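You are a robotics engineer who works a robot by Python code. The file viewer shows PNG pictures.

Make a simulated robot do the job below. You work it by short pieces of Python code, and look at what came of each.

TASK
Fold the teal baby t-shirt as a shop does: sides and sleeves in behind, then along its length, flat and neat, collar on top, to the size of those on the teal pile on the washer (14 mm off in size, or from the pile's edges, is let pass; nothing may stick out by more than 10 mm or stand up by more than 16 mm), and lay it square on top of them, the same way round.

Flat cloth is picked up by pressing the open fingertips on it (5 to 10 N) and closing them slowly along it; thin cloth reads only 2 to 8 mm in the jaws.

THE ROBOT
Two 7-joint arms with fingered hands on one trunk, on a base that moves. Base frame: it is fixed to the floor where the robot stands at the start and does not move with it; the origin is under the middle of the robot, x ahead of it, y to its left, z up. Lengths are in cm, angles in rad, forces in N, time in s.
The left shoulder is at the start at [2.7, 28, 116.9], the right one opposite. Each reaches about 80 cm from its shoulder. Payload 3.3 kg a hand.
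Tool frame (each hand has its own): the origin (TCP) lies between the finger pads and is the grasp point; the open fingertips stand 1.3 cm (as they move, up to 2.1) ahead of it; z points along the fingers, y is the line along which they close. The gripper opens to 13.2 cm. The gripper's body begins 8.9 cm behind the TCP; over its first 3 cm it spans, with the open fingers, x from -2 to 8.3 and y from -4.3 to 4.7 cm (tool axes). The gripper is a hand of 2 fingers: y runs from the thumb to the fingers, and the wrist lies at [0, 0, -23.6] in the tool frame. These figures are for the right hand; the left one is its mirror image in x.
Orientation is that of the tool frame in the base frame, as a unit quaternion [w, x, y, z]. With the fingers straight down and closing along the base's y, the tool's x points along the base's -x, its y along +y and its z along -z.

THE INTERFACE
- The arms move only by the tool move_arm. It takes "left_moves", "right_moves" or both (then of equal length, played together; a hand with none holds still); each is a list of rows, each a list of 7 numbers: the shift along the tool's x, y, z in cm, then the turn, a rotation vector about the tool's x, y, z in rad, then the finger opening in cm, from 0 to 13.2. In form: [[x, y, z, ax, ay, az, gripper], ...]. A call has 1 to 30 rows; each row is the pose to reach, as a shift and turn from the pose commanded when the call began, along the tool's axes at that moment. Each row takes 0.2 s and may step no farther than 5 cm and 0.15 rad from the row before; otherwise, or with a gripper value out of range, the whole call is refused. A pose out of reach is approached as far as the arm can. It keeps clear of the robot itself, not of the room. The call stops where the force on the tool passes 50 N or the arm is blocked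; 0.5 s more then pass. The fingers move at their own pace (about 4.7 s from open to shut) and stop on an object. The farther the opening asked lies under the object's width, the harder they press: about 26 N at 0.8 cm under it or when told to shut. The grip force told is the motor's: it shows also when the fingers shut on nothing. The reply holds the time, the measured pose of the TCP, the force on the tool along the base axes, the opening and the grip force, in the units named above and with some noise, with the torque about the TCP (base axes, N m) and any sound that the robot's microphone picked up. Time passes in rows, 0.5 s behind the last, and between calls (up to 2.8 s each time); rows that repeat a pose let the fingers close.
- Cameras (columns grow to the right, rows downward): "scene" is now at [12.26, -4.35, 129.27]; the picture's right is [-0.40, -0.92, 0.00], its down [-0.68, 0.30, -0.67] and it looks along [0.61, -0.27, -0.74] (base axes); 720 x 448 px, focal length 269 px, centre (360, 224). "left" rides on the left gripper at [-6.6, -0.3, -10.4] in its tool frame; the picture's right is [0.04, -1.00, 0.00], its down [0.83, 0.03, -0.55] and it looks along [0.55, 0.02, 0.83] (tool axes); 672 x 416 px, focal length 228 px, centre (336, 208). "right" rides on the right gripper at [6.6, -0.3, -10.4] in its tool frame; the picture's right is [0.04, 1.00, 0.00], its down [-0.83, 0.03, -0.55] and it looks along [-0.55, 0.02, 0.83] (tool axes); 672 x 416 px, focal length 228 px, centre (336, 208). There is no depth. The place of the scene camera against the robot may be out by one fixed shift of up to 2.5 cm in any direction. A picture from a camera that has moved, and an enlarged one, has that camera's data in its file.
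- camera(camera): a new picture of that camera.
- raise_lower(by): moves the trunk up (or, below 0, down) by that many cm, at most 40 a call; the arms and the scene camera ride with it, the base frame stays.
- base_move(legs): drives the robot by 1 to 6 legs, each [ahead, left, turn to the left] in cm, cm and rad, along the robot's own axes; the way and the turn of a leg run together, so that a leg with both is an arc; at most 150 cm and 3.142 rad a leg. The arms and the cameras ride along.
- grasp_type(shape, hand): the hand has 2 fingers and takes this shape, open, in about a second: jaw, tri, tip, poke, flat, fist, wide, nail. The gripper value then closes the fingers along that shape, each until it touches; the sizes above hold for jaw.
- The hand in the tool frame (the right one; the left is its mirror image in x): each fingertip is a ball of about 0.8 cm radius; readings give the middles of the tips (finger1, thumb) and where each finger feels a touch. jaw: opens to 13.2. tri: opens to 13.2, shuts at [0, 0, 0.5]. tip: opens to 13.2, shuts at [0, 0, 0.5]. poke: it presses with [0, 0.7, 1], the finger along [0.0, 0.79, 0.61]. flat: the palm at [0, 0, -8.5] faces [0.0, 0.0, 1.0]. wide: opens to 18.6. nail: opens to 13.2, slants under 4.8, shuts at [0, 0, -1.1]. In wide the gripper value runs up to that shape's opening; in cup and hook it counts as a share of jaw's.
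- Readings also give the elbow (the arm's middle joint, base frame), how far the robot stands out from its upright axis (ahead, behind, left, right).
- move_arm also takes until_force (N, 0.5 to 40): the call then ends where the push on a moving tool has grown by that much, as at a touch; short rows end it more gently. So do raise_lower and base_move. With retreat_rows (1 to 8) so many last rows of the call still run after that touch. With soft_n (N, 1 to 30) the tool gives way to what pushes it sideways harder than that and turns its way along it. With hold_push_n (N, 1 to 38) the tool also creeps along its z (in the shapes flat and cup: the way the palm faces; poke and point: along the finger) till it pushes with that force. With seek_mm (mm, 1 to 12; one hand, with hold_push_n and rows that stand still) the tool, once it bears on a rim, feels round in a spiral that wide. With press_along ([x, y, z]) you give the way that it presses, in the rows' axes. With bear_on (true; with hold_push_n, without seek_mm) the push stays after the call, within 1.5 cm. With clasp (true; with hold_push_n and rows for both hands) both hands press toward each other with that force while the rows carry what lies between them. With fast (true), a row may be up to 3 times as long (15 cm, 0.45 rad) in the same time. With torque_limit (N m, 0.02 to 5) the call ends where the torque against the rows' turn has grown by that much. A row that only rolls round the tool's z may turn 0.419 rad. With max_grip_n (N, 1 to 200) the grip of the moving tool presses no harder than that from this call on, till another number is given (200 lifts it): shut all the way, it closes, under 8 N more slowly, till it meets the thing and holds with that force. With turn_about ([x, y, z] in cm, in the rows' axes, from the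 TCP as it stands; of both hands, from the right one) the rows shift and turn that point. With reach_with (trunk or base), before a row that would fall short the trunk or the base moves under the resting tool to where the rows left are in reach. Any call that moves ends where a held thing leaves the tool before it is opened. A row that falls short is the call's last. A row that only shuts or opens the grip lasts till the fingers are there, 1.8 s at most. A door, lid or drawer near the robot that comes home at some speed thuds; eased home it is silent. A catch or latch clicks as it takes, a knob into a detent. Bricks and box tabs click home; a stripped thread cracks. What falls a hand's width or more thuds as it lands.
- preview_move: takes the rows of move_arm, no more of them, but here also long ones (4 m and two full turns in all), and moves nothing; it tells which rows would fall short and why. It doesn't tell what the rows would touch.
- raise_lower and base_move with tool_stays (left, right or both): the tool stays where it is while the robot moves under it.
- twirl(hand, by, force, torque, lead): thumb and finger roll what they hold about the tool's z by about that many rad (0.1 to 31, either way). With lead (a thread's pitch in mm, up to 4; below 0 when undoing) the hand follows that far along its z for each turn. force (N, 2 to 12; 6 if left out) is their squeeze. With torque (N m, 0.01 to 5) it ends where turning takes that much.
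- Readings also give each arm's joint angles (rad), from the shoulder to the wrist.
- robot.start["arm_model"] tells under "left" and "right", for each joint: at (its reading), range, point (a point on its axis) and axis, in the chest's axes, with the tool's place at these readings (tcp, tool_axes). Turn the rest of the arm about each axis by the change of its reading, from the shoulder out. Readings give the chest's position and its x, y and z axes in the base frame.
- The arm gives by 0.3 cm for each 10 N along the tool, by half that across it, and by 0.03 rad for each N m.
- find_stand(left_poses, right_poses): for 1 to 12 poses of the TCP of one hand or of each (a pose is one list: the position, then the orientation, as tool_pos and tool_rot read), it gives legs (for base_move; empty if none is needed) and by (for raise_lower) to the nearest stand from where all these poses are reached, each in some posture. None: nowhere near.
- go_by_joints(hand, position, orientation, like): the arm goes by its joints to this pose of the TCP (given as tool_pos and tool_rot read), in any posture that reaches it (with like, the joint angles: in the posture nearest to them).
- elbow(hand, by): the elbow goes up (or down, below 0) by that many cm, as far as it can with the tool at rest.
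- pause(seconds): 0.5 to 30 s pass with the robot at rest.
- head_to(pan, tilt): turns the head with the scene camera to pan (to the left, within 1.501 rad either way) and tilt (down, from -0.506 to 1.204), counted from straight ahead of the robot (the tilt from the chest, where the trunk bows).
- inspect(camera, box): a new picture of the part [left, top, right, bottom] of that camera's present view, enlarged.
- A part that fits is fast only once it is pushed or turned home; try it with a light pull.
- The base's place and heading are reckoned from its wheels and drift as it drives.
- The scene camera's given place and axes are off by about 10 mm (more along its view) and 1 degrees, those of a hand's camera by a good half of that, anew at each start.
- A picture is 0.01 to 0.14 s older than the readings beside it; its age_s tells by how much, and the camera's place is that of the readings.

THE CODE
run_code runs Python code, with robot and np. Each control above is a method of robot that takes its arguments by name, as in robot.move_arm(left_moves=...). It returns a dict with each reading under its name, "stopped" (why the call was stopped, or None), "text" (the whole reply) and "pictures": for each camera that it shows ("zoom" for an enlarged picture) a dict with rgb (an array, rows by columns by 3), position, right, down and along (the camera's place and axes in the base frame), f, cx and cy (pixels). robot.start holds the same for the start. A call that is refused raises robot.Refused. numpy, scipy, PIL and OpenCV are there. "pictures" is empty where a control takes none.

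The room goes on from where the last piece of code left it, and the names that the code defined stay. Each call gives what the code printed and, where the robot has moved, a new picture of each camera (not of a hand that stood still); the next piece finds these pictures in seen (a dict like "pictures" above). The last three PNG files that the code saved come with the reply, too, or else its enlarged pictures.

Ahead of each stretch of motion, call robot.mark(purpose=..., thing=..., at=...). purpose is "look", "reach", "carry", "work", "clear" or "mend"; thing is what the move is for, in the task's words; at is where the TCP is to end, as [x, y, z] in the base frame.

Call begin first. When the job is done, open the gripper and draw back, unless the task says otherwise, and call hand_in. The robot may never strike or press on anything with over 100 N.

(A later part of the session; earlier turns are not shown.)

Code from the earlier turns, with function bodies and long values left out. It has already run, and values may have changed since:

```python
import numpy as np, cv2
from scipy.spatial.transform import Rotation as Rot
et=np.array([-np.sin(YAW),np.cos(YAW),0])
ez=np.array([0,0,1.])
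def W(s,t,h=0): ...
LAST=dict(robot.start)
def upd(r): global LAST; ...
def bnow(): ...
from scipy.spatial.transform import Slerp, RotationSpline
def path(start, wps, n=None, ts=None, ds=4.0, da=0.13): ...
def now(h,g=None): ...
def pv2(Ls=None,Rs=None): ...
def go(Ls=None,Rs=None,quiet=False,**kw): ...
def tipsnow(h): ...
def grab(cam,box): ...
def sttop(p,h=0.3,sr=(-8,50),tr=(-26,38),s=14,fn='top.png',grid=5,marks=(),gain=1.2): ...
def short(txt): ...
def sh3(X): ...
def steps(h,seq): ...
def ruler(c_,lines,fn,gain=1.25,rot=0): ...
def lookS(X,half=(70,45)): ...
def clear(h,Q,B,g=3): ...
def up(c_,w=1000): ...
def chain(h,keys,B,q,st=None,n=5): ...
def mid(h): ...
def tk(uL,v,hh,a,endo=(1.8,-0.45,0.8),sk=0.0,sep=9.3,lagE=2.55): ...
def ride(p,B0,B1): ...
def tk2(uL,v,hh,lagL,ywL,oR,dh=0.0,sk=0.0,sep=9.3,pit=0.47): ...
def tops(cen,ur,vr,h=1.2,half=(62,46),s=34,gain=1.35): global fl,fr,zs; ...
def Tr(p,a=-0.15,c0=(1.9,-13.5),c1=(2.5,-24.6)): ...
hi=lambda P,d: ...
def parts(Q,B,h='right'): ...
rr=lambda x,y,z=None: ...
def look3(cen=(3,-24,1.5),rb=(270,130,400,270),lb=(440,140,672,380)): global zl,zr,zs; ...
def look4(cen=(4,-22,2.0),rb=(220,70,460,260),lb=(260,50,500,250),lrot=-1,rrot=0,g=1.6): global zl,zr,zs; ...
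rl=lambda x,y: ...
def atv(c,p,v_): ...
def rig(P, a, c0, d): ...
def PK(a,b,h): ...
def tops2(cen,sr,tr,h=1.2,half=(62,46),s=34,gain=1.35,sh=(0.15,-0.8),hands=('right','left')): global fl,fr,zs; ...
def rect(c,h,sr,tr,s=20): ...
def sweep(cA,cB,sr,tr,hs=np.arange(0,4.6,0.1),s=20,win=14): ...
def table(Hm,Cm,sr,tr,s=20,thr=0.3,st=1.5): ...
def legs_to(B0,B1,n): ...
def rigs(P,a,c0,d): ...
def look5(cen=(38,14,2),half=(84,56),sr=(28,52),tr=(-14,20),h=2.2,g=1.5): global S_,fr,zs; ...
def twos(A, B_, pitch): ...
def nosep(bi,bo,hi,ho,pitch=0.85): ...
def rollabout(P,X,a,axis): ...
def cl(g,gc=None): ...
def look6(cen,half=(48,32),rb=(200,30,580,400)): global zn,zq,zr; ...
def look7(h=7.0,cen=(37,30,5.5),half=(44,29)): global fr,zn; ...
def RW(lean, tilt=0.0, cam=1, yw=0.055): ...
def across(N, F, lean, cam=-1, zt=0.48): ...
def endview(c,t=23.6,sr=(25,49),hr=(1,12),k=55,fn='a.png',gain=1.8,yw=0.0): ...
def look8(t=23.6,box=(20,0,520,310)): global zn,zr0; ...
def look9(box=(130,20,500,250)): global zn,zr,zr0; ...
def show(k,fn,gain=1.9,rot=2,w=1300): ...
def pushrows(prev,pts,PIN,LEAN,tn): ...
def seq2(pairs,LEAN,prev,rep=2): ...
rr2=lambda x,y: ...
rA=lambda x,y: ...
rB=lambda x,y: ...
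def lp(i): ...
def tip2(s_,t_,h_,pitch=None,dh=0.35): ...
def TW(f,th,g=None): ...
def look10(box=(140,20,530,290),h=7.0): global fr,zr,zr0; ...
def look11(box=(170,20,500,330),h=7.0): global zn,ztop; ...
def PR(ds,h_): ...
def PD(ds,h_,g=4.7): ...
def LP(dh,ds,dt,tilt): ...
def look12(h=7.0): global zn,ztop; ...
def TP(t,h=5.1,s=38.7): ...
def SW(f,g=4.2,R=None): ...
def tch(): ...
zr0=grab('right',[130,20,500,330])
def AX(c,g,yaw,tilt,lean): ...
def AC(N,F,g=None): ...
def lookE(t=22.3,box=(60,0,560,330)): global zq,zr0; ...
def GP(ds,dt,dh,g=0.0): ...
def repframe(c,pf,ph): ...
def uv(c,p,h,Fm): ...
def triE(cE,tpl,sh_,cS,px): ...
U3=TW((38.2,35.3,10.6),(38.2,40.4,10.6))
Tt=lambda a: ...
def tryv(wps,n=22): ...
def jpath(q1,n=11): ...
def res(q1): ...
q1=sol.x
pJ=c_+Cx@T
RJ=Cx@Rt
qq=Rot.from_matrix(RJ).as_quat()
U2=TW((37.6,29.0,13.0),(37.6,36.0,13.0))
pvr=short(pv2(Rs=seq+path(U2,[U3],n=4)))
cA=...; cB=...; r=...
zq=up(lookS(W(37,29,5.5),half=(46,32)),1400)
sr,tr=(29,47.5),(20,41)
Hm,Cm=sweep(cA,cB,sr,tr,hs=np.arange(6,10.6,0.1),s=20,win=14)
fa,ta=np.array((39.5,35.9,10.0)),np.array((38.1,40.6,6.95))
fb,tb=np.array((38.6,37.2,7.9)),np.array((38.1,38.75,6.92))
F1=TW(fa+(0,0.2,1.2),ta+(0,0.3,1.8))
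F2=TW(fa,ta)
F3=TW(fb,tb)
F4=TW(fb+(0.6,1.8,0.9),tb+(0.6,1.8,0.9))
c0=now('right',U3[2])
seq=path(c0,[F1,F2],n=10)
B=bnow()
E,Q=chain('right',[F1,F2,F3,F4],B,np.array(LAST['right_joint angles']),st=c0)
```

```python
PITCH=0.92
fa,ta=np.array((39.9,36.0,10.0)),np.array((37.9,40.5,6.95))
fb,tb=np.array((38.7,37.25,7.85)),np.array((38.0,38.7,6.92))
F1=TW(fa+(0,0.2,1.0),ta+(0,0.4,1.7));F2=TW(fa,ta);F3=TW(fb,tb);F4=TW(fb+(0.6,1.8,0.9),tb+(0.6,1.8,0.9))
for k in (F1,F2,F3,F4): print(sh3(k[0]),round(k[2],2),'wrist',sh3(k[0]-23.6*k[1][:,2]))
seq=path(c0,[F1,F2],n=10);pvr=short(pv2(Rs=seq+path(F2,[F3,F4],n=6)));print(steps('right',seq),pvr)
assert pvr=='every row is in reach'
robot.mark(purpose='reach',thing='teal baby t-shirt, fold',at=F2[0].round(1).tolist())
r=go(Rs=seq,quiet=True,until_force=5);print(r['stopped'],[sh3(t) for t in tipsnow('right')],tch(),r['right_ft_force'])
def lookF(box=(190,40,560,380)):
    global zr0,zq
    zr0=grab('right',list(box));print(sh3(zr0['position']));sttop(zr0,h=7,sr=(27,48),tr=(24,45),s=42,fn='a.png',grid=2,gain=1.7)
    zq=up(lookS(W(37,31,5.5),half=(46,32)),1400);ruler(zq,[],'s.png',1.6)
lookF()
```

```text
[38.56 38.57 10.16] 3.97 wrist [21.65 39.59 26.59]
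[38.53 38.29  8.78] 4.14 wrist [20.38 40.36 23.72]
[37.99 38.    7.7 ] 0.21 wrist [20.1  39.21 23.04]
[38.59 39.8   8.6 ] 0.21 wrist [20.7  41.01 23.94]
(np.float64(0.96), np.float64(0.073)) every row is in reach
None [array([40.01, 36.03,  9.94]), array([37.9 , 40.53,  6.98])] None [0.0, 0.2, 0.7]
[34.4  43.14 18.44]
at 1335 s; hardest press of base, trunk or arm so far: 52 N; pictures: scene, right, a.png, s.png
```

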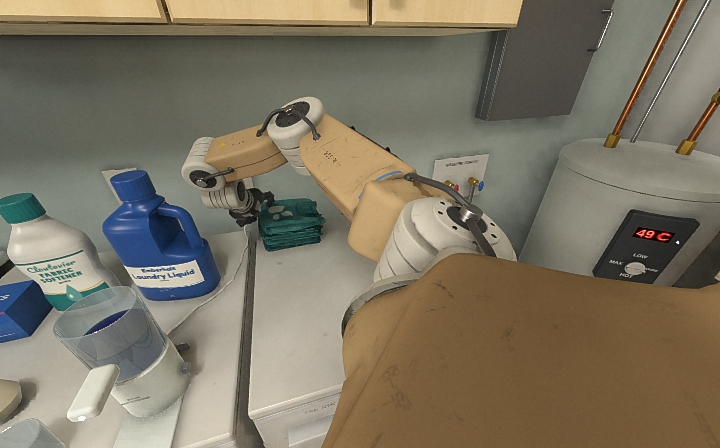

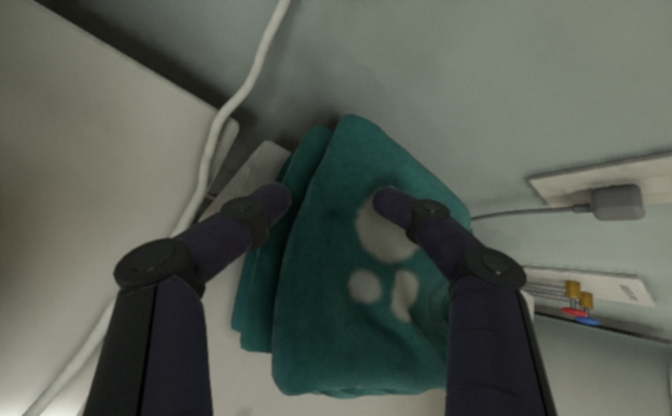

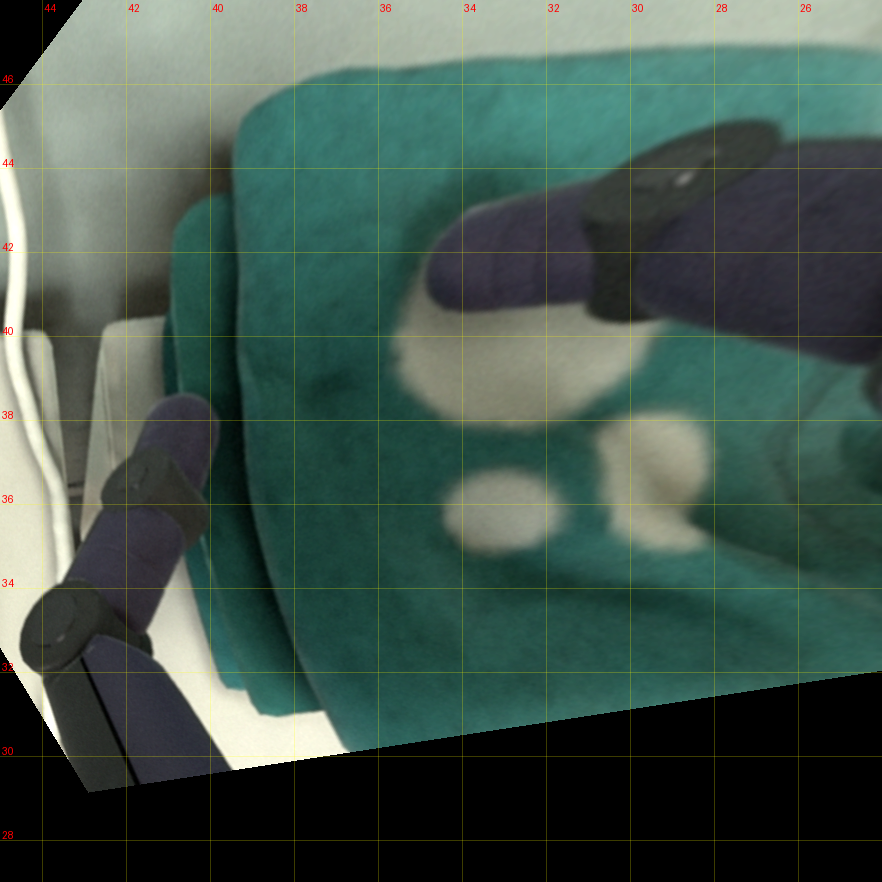

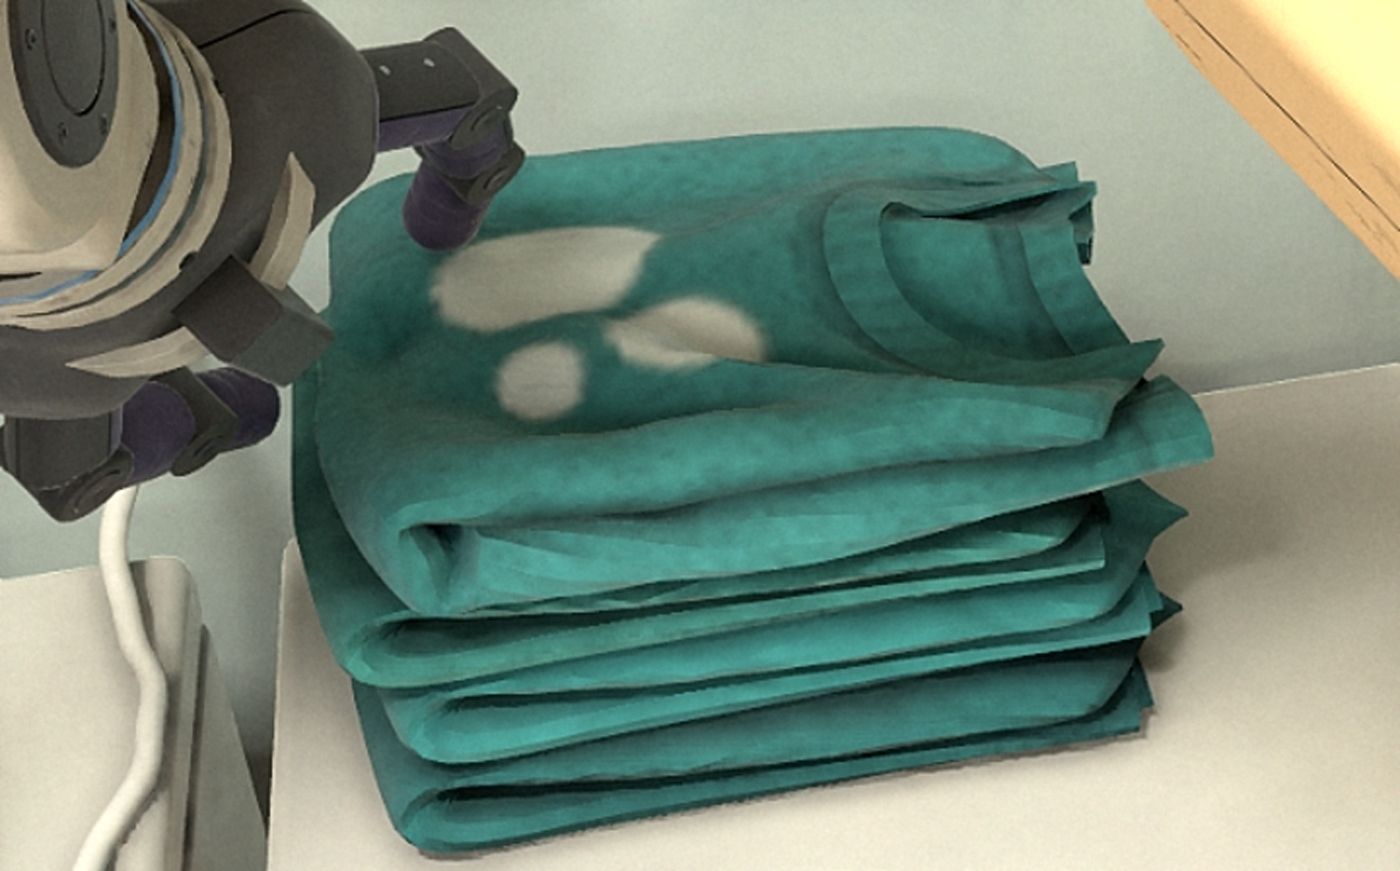

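```python
zq3=zq
seq=[];n=12
for i in range(1,n+1):
    a=i/n;P=TW(fa+(fb-fa)*a,ta+(tb-ta)*min(1,a*1.15));seq.append((P[0],P[1],P[2] if P[2]>=1.2 else 0.0))
print([round(k[2],2) for k in seq],steps('right',seq));seq+=[seq[-1]]*2
robot.mark(purpose='reach',thing='teal baby t-shirt, fold',at=seq[-1][0].round(1).tolist())
r=go(Rs=seq,quiet=True,max_grip_n=14);print(r['stopped'],[sh3(t) for t in tipsnow('right')],tch(),r['right_ft_force'],r['right_width'],r['right_gripper_force'])
G0=(seq[-1][0],seq[-1][1],0.0)
lookF();ruler(up(grab('right',[250,130,420,280]),1000),[],'r.png',2.0)
```

```text
[3.8, 3.45, 3.11, 2.76, 2.42, 2.07, 1.72, 1.38, 0.0, 0.0, 0.0, 0.0] (np.float64(0.13), np.float64(0.054))
None [array([38.41, 37.71,  7.81]), array([37.98, 38.6 ,  7.22])] None [0.0, 0.2, 1.5] 0.49 14.2
[33.93 42.54 17.61]
at 1338 s; hardest press of base, trunk or arm so far: 52 N; pictures: scene, right, a.png, s.png, r.png
```

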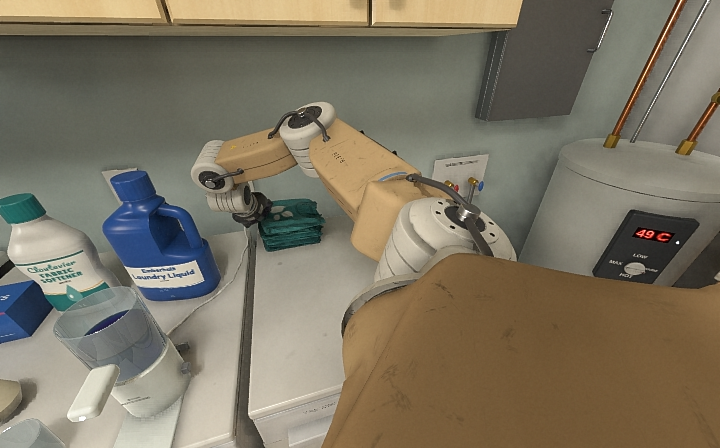

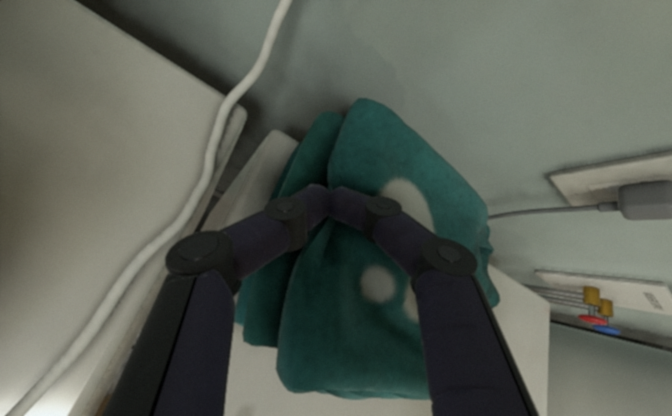

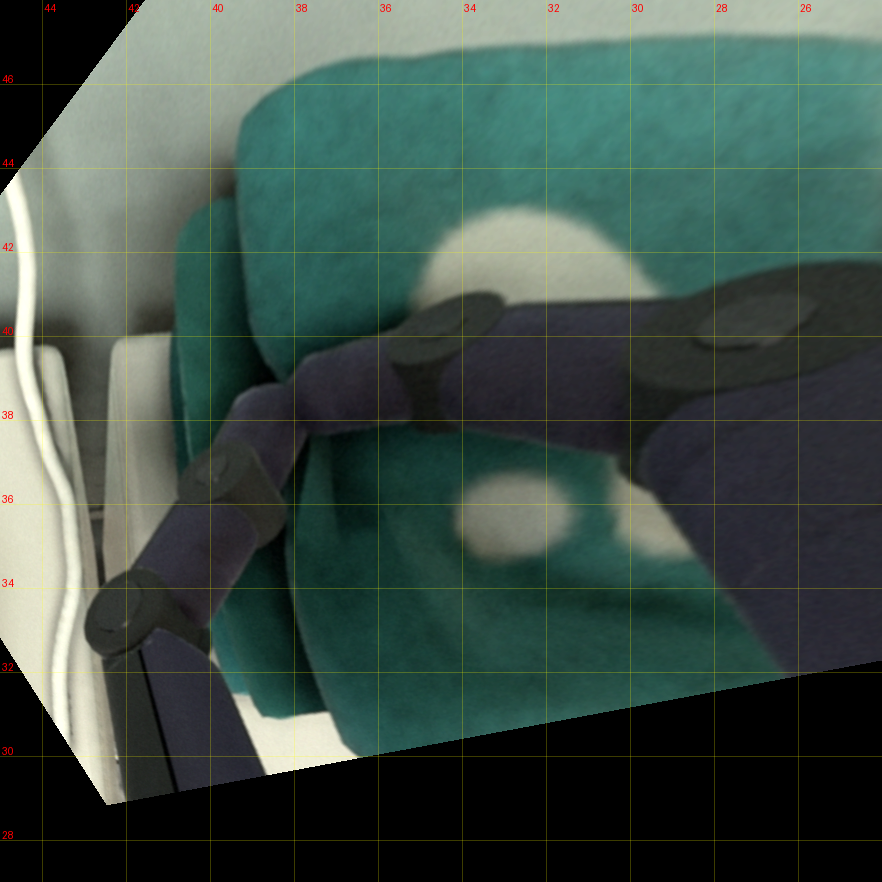

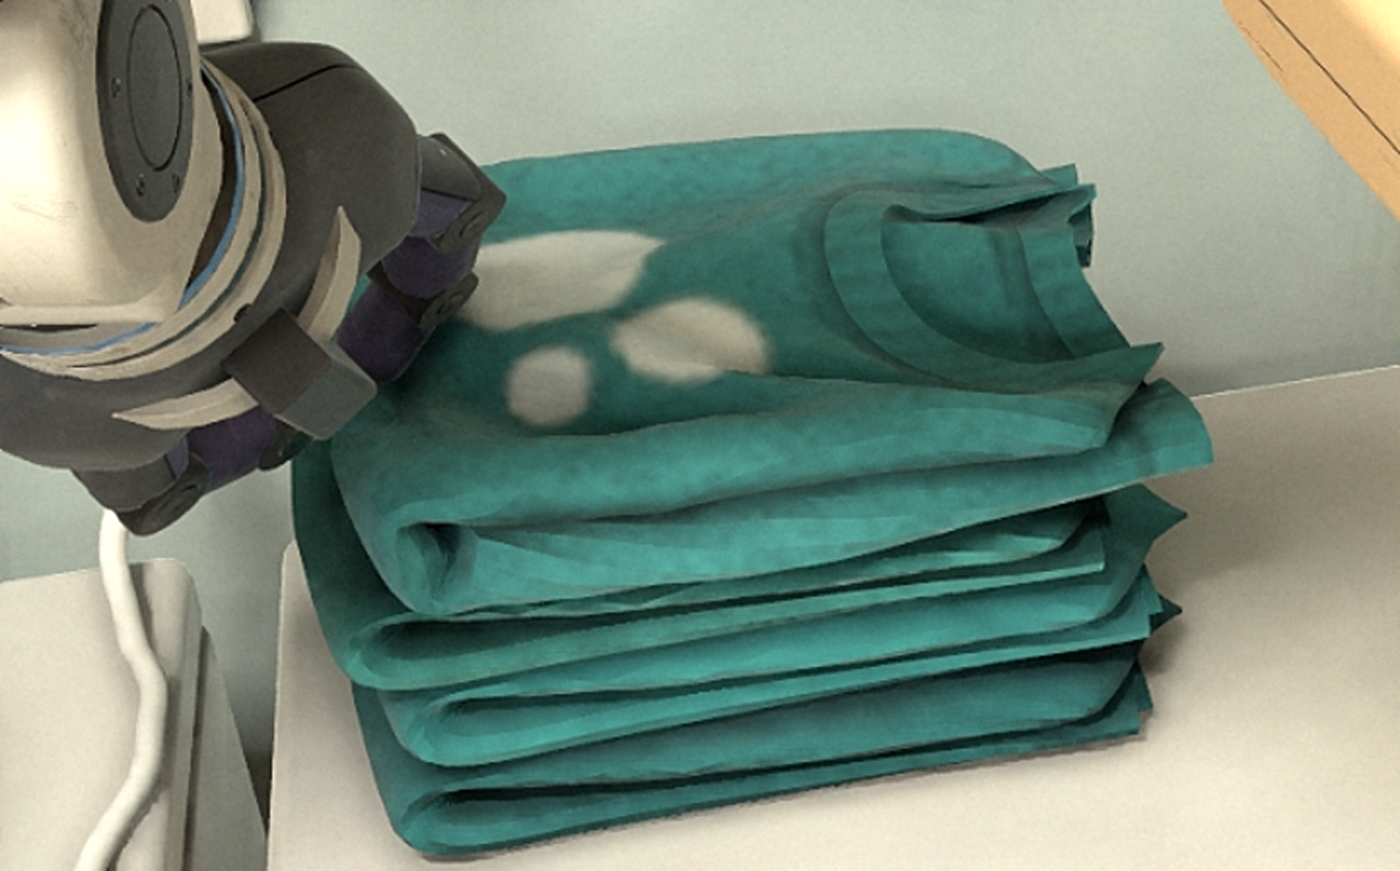

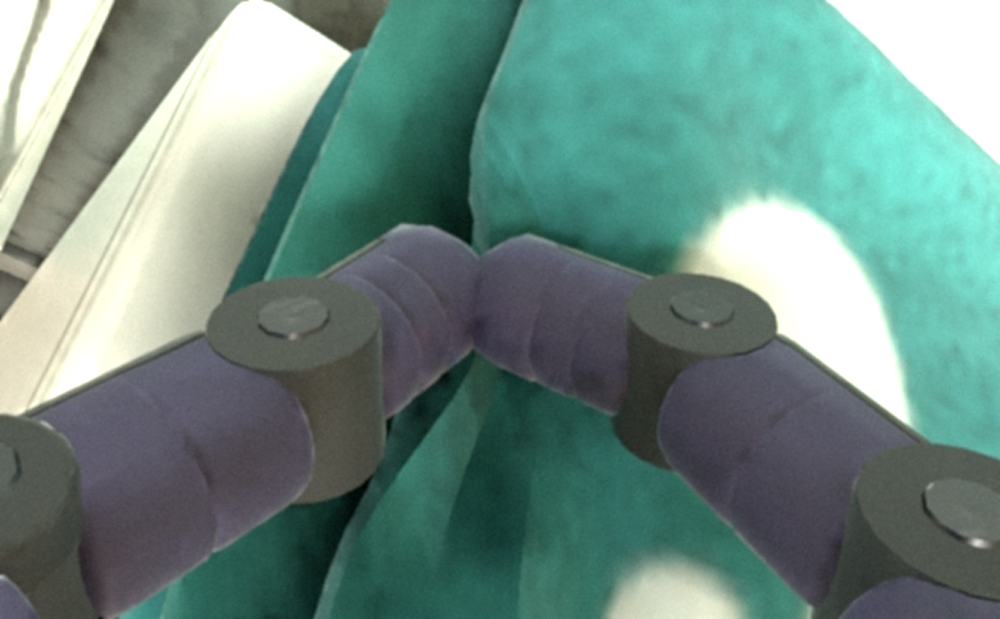

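```python
seq=path(G0,[GP(0.1,0.5,0.7),GP(0.4,1.5,1.0)],n=8)
robot.mark(purpose='work',thing='teal baby t-shirt, fold',at=seq[-1][0].round(1).tolist())
r=go(Rs=seq,quiet=True);print(r['stopped'],[sh3(t) for t in tipsnow('right')],tch(),r['right_ft_force'],r['right_width'],r['right_gripper_force'])
lookF();ruler(up(grab('right',[250,130,420,280]),1000),[],'r.png',2.0)
```

```text
stopped in row 6 (right hand): the held thing left the tool; the commanded pose is now the measured one [array([38.86, 38.29,  8.42]), array([38.26, 39.44,  7.78])] None [0.2, 0.2, 0.5] 0.0 0.2
[34.07 43.34 18.39]
at 1340 s; hardest press of base, trunk or arm so far: 52 N; pictures: scene, right, a.png, s.png, r.png
```

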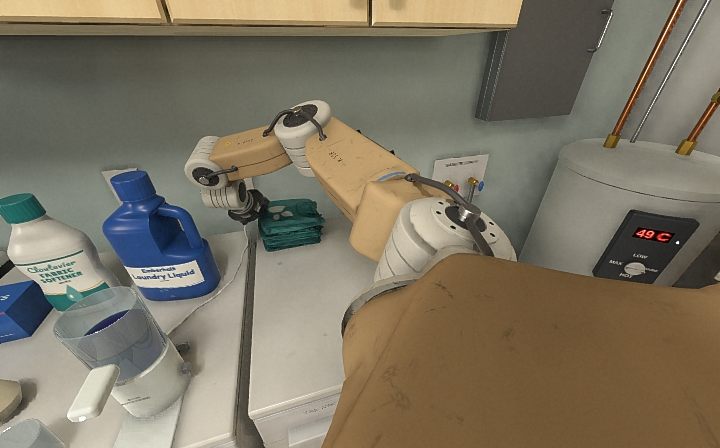

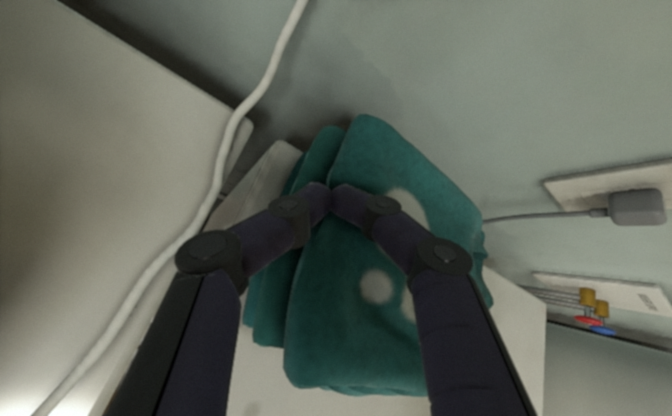

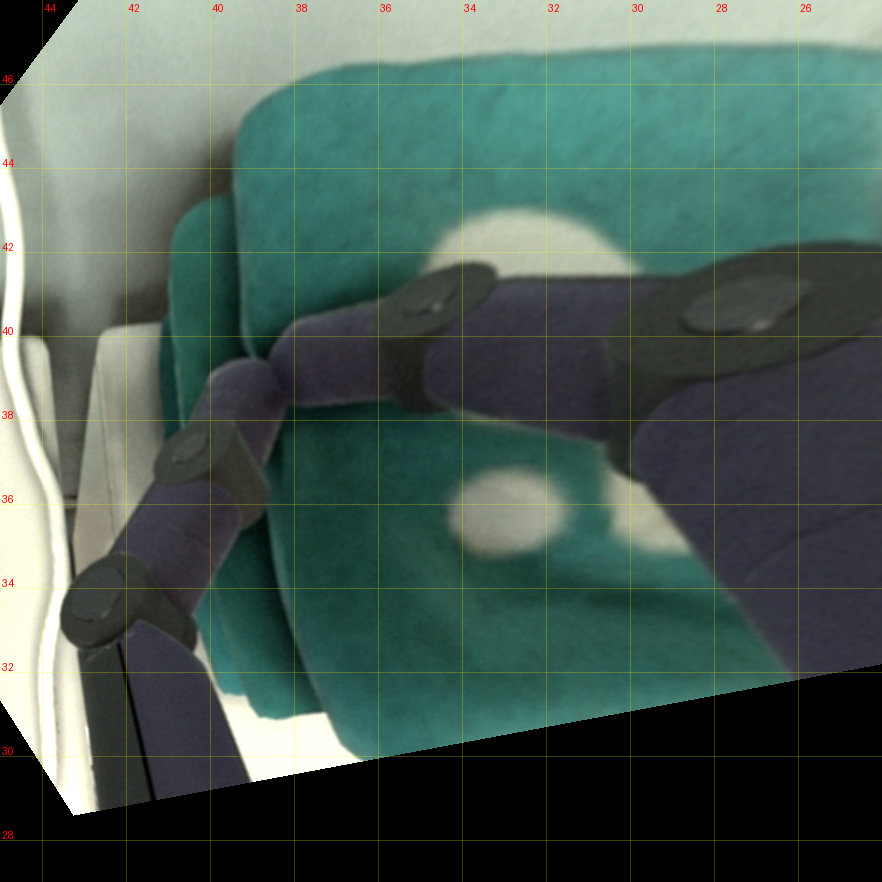

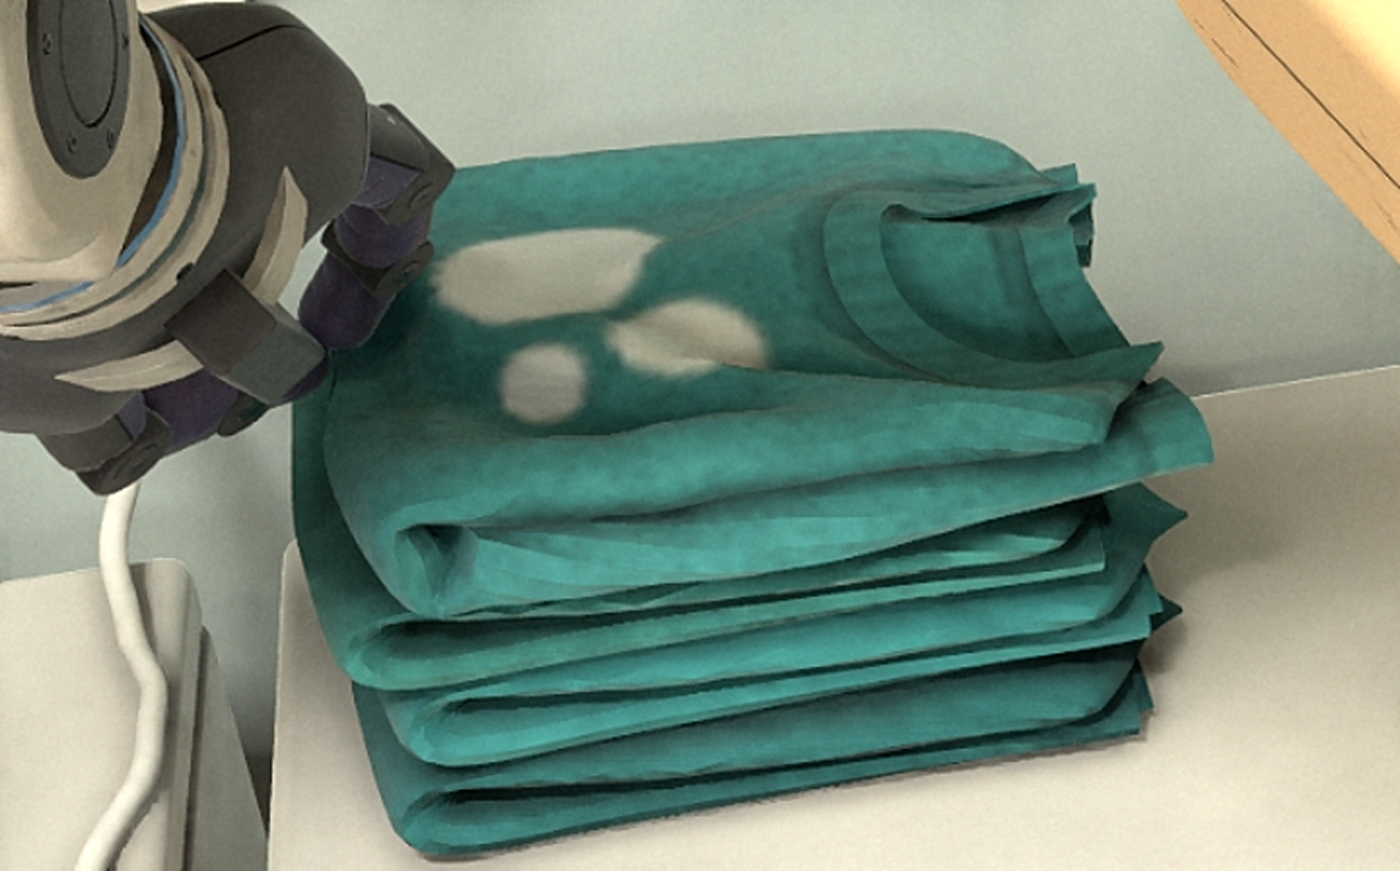

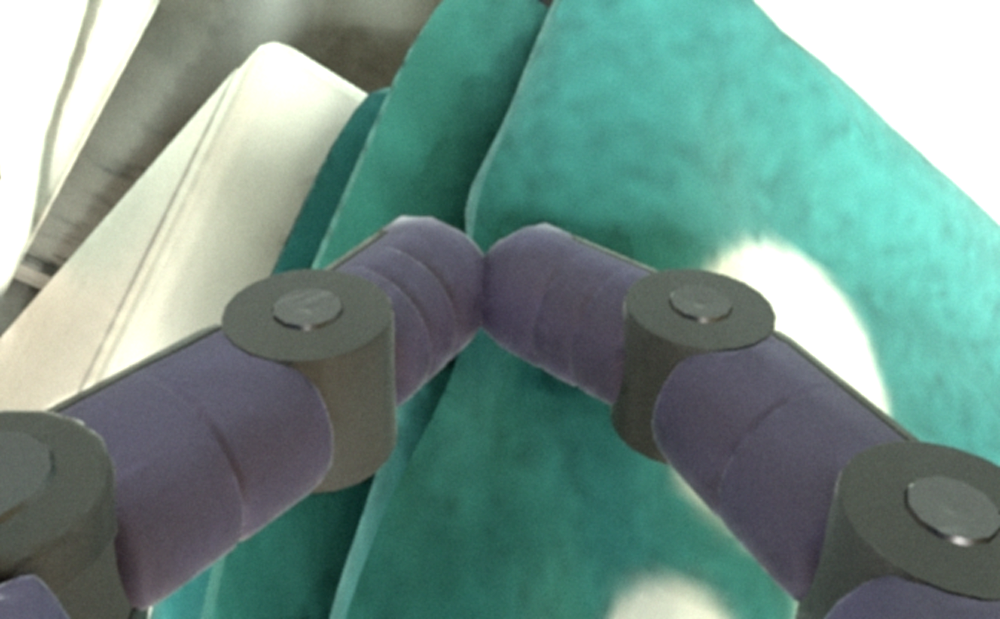

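```python
PITCH=0.92
fa,ta=np.array((38.7,36.0,7.15)),np.array((38.0,40.3,6.88))
F2=TW(fa,ta);g_=F2[2];c0=now('right',0.0)
Fa=(c0[0]+1.0*ez+0.6*et,c0[1],g_);Fb=TW(fa+(0,0.3,3.2),ta+(0,0.4,2.4));Fb=(Fb[0],Fb[1],g_)
seq=[(k[0],k[1],g_) for k in path(c0,[Fa,Fb],n=7)]+path(Fb,[(F2[0]+0.4*ez,F2[1],g_)],n=6);pvr=short(pv2(Rs=seq+[F2]));print(g_,steps('right',seq),pvr,sh3(F2[0]-23.6*F2[1][:,2]))
assert pvr=='every row is in reach'
robot.mark(purpose='mend',thing='teal baby t-shirt, fold',at=F2[0].round(1).tolist())
r=go(Rs=seq,quiet=True);print(r['stopped'],[sh3(t) for t in tipsnow('right')],tch(),r['right_ft_force'])
r=go(Rs=[(F2[0]+d*ez,F2[1],g_) for d in (0.25,0.12,0.0)],quiet=True,until_force=3);print(r['stopped'],[sh3(t) for t in tipsnow('right')],tch(),r['right_ft_force'])
lookF();ruler(up(grab('right',[230,110,440,300]),1000),[],'r.png',2.0)
```

```text
2.7149627718916434 (np.float64(1.25), np.float64(0.067)) every row is in reach [23.74 36.97 26.12]
None [array([38.67, 36.1 ,  7.57]), array([38.03, 40.3 ,  7.38])] None [-0.2, -0.3, 1.7]
stopped in row 3 (right hand): the force on the tool changed by as much as was asked; the commanded pose now lies on the row's line, as far along as the tool got [array([38.73, 36.04,  7.45]), array([38.06, 40.29,  7.21])] None [0.1, 0.3, 2.7]
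[37.07 38.78 19.19]
at 1344 s; hardest press of base, trunk or arm so far: 52 N; pictures: scene, right, a.png, s.png, r.png
```

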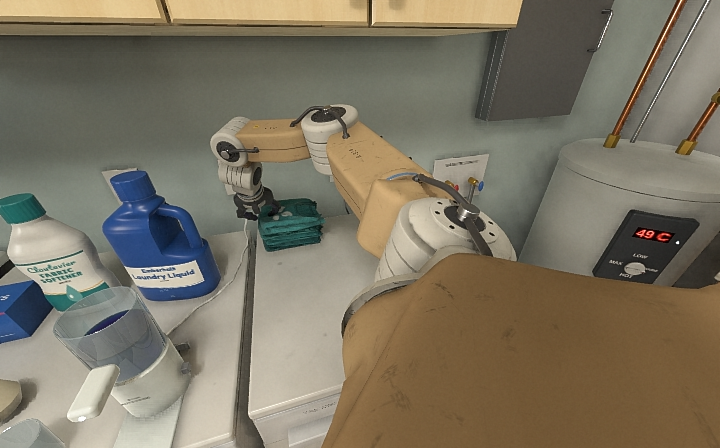

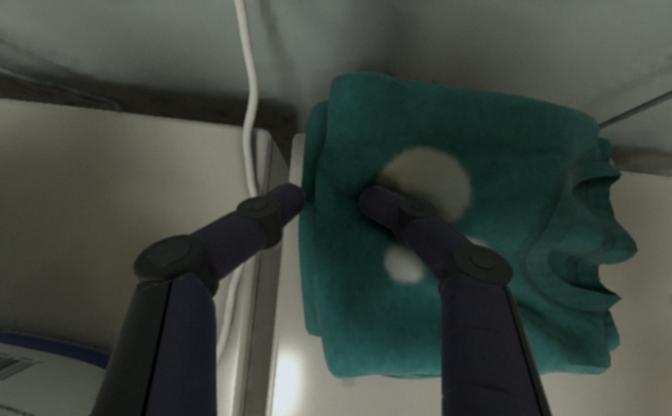

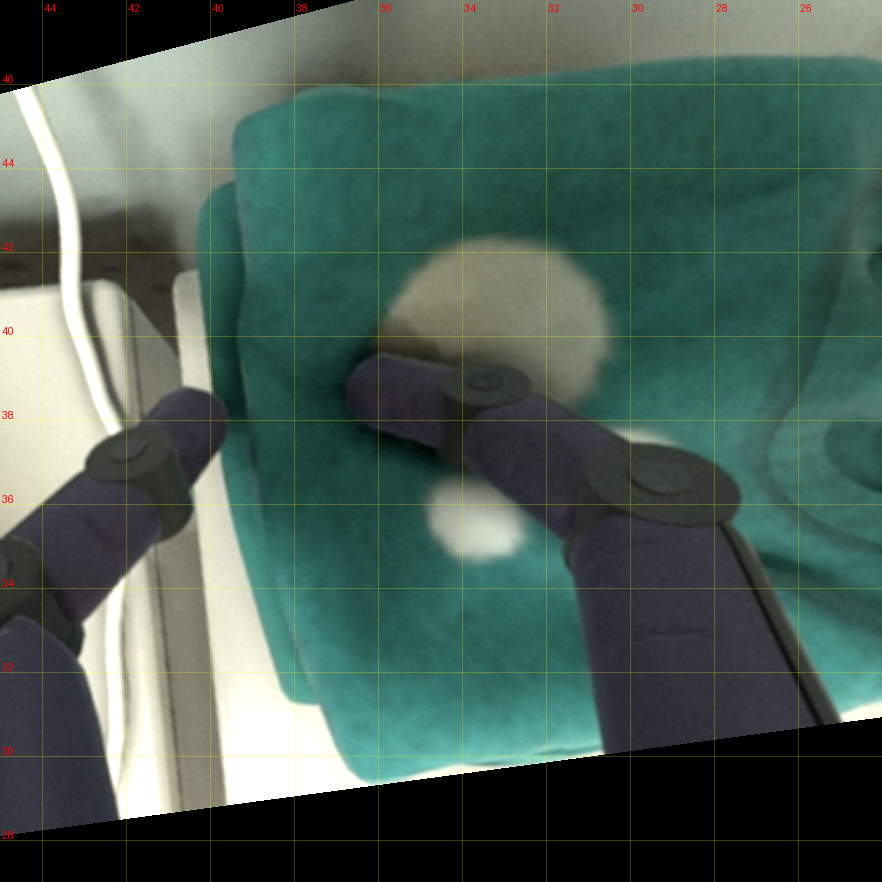

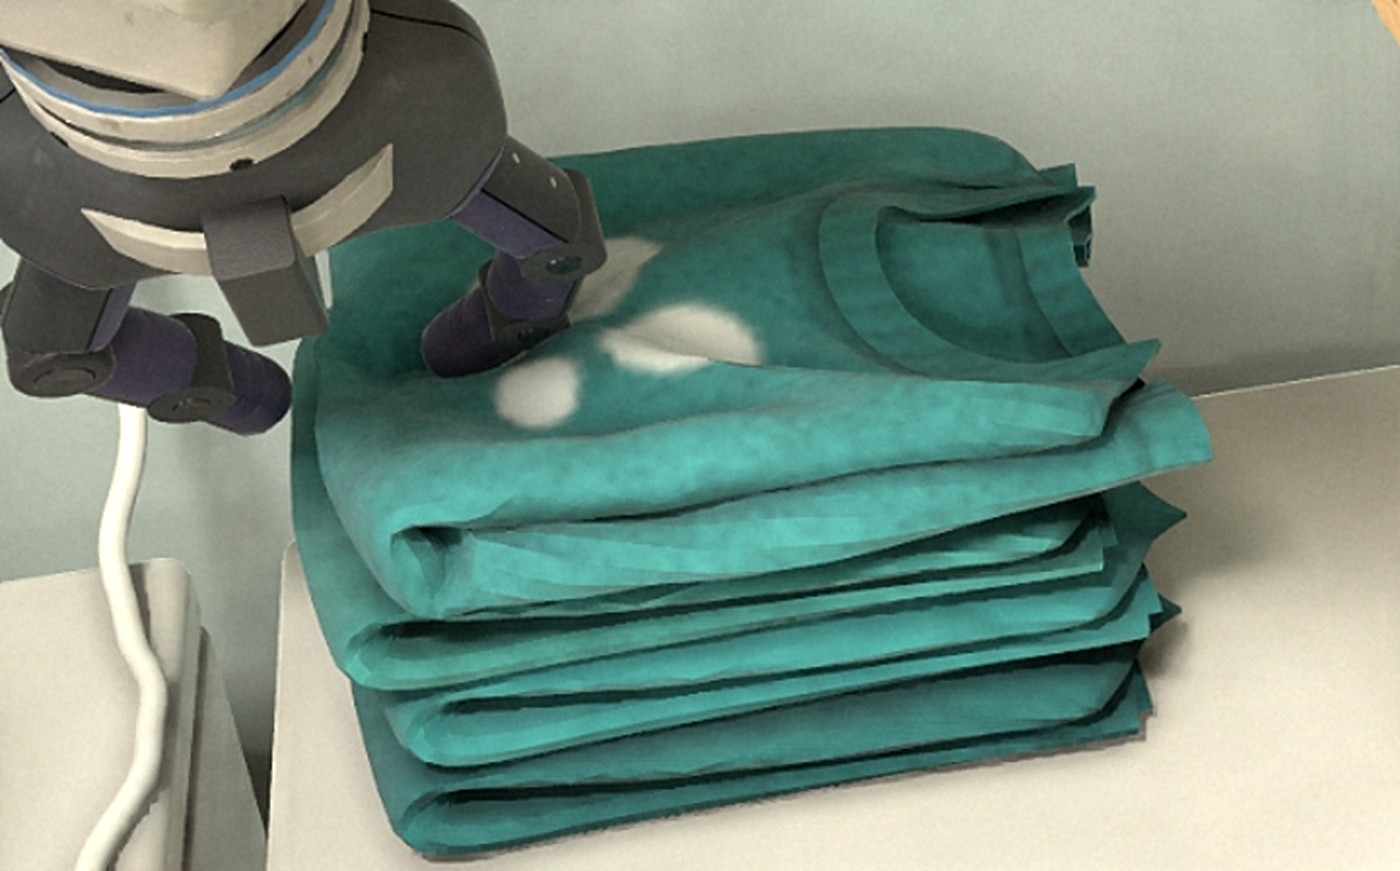

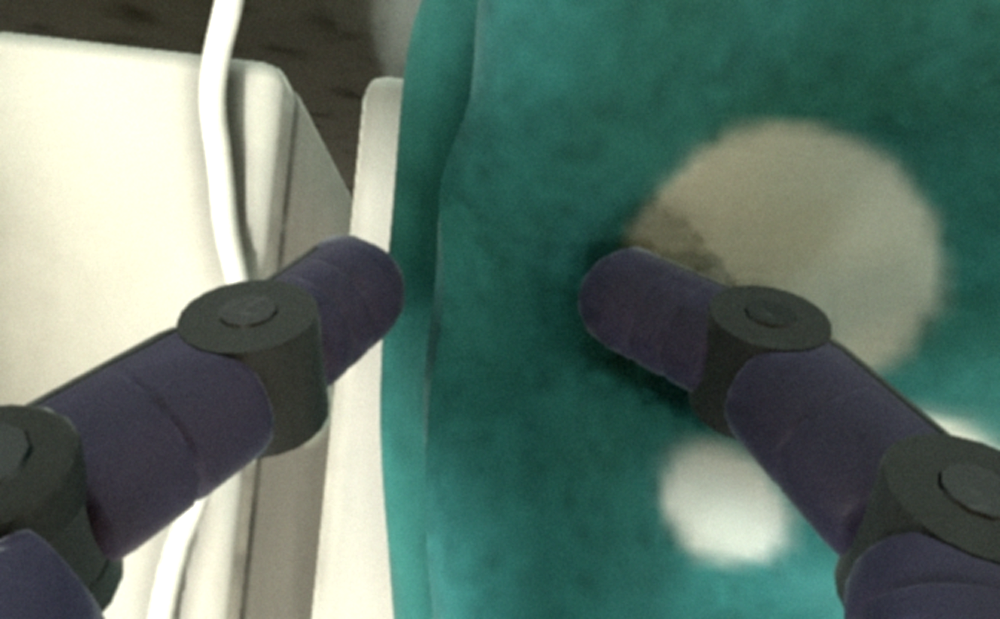

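```python
fa,ta=np.array((38.7,36.05,7.32)),np.array((38.0,40.3,6.82))
fb,tb=np.array((38.65,36.5,7.25)),np.array((38.1,38.2,6.75))
P=TW(fa,ta);seq=path(now('right',g_),[(P[0],P[1],g_)],n=3);n=11
for i in range(1,n+1):
    a=i/n;P=TW(fa+(fb-fa)*a,ta+(tb-ta)*a);seq.append((P[0],P[1],P[2] if P[2]>=1.2 else 0.0))
print([round(k[2],2) for k in seq],steps('right',seq),sh3(P[0]-23.6*P[1][:,2]));seq+=[seq[-1]]*2
robot.mark(purpose='mend',thing='teal baby t-shirt, fold',at=seq[-1][0].round(1).tolist())
r=go(Rs=seq,quiet=True,max_grip_n=16);print(r['stopped'],[sh3(t) for t in tipsnow('right')],tch(),r['right_ft_force'],r['right_width'],r['right_gripper_force'])
G0=(seq[-1][0],seq[-1][1],0.0)
lookF();ruler(up(grab('right',[250,130,420,280]),1000),[],'r.png',2.0)
```

```text
[2.71, 2.71, 2.71, 2.46, 2.23, 2.0, 1.77, 1.54, 1.32, 0.0, 0.0, 0.0, 0.0, 0.0] (np.float64(0.09), np.float64(0.042)) [22.6  37.6  25.19]
None [array([38.38, 36.69,  7.4 ]), array([37.99, 38.18,  6.9 ])] [None, [-0.51, -0.9, 1.36]] [-0.6, 1.1, 3.1] 0.76 15.6
[35.9  40.12 18.42]
at 1347 s; hardest press of base, trunk or arm so far: 52 N; pictures: scene, right, a.png, s.png, r.png
```

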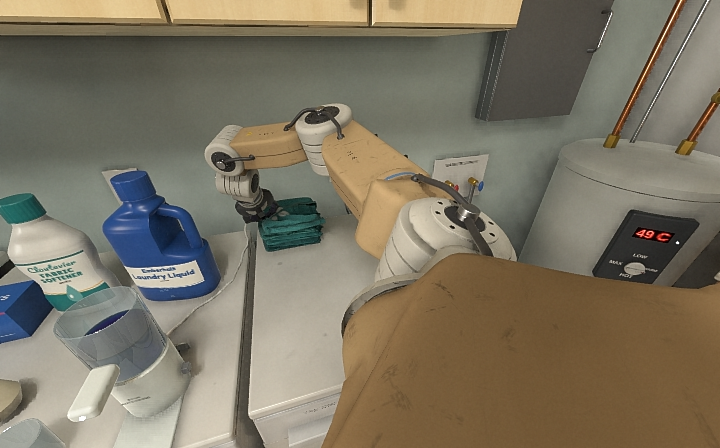

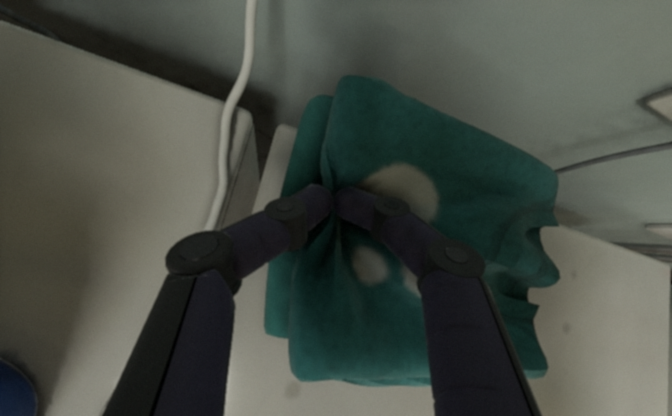

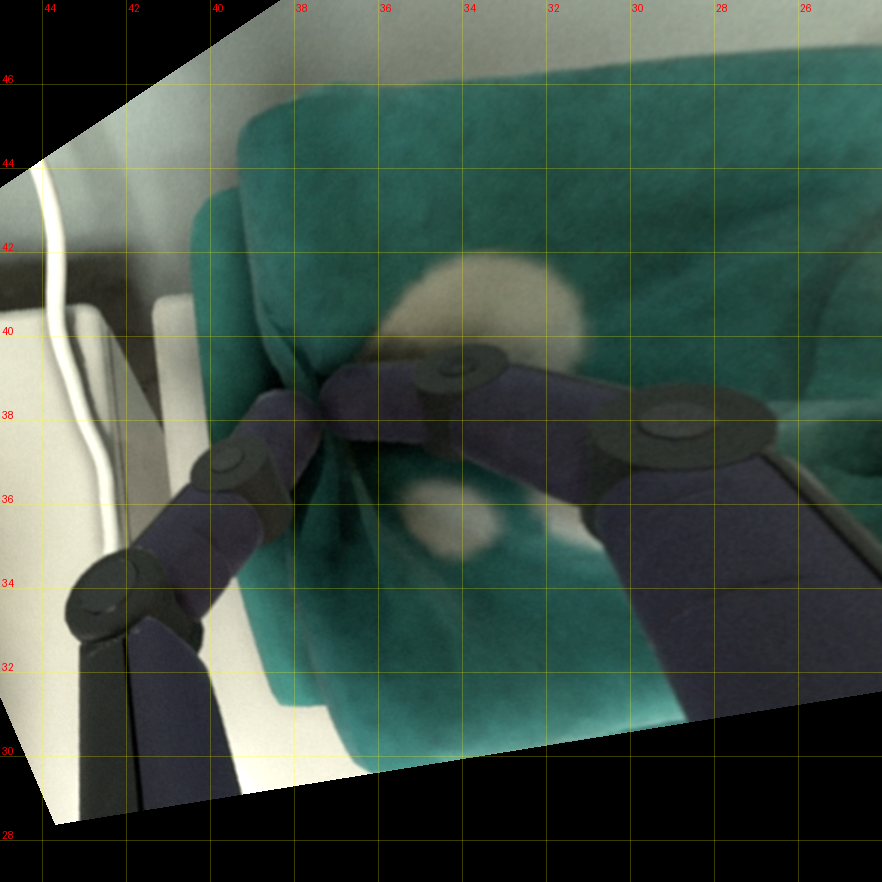

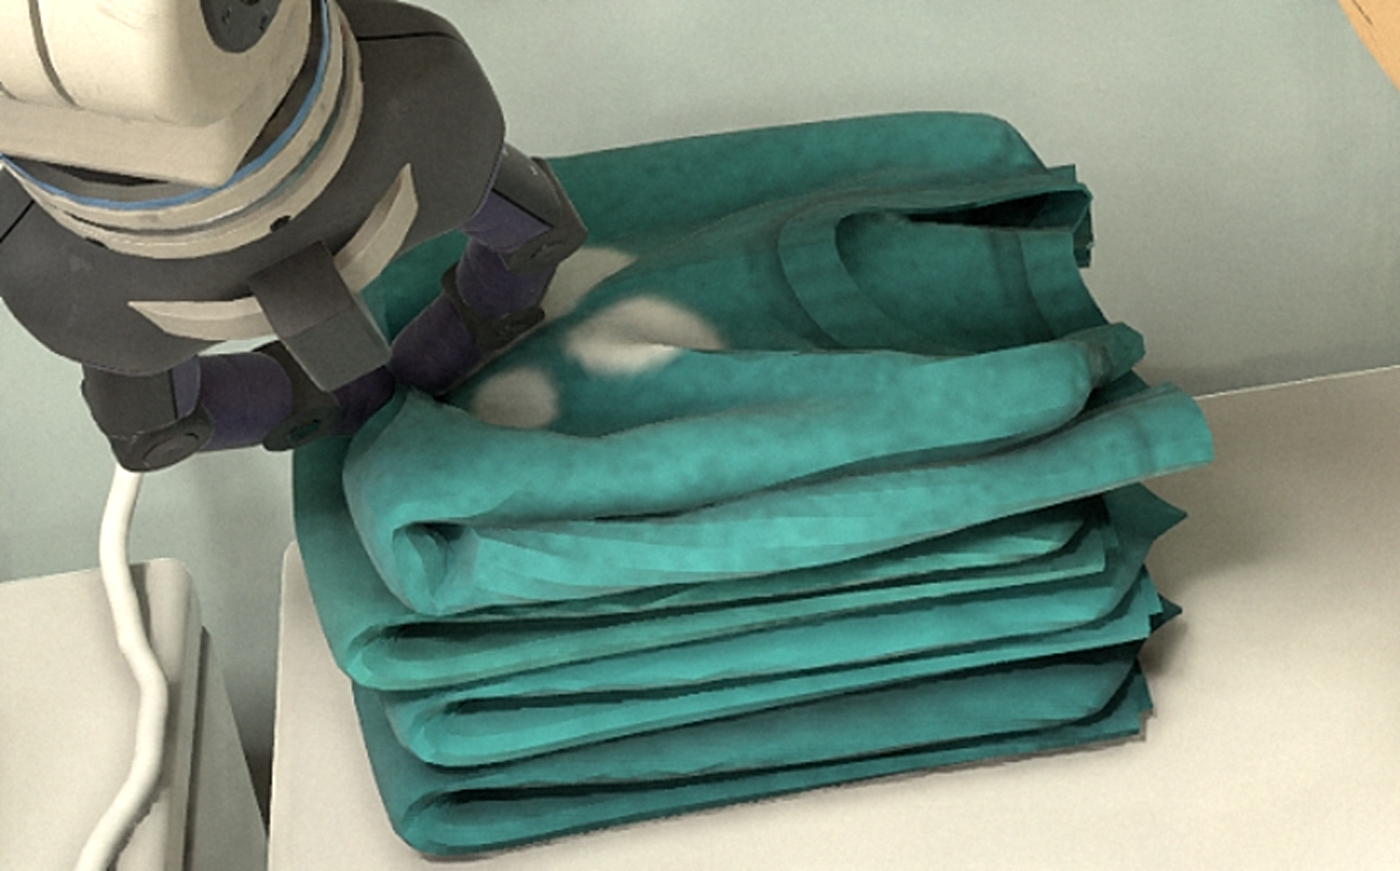

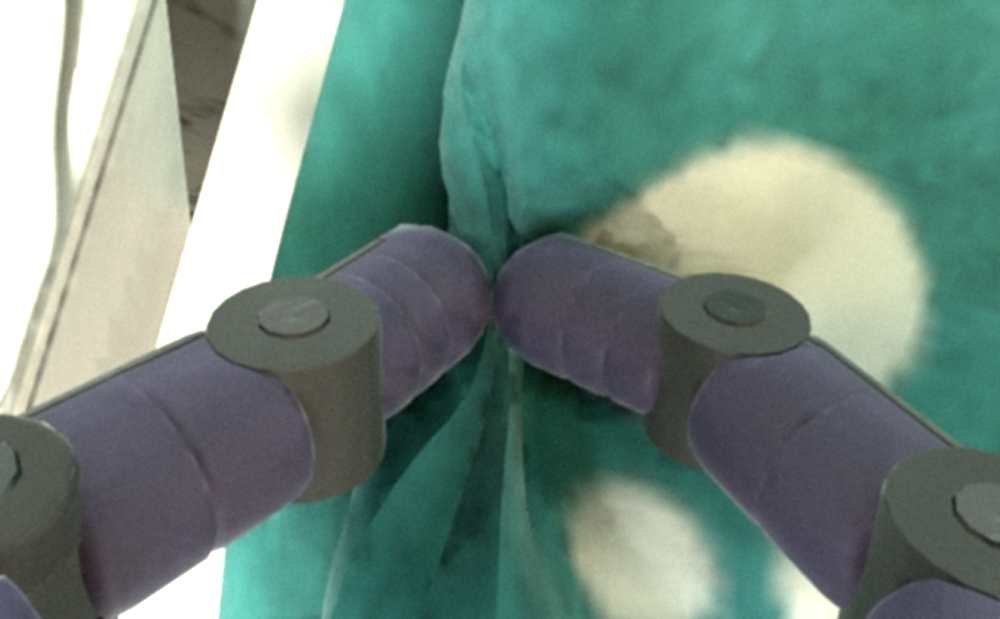

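```python
seq=path(G0,[GP(0.05,0.3,0.6),GP(0.4,1.7,1.0)],n=8)
robot.mark(purpose='work',thing='teal baby t-shirt, fold',at=seq[-1][0].round(1).tolist())
r=go(Rs=seq,quiet=True);print(r['stopped'],[sh3(t) for t in tipsnow('right')],tch(),r['right_ft_force'],r['right_width'],r['right_gripper_force'])
lookF()
```

```text
None [array([38.87, 38.28,  8.24]), array([38.49, 39.77,  7.74])] None [-0.1, -0.1, 0.6] 0.74 16.0
[36.44 41.73 19.28]
at 1350 s; hardest press of base, trunk or arm so far: 52 N; pictures: scene, right, a.png, s.png
```

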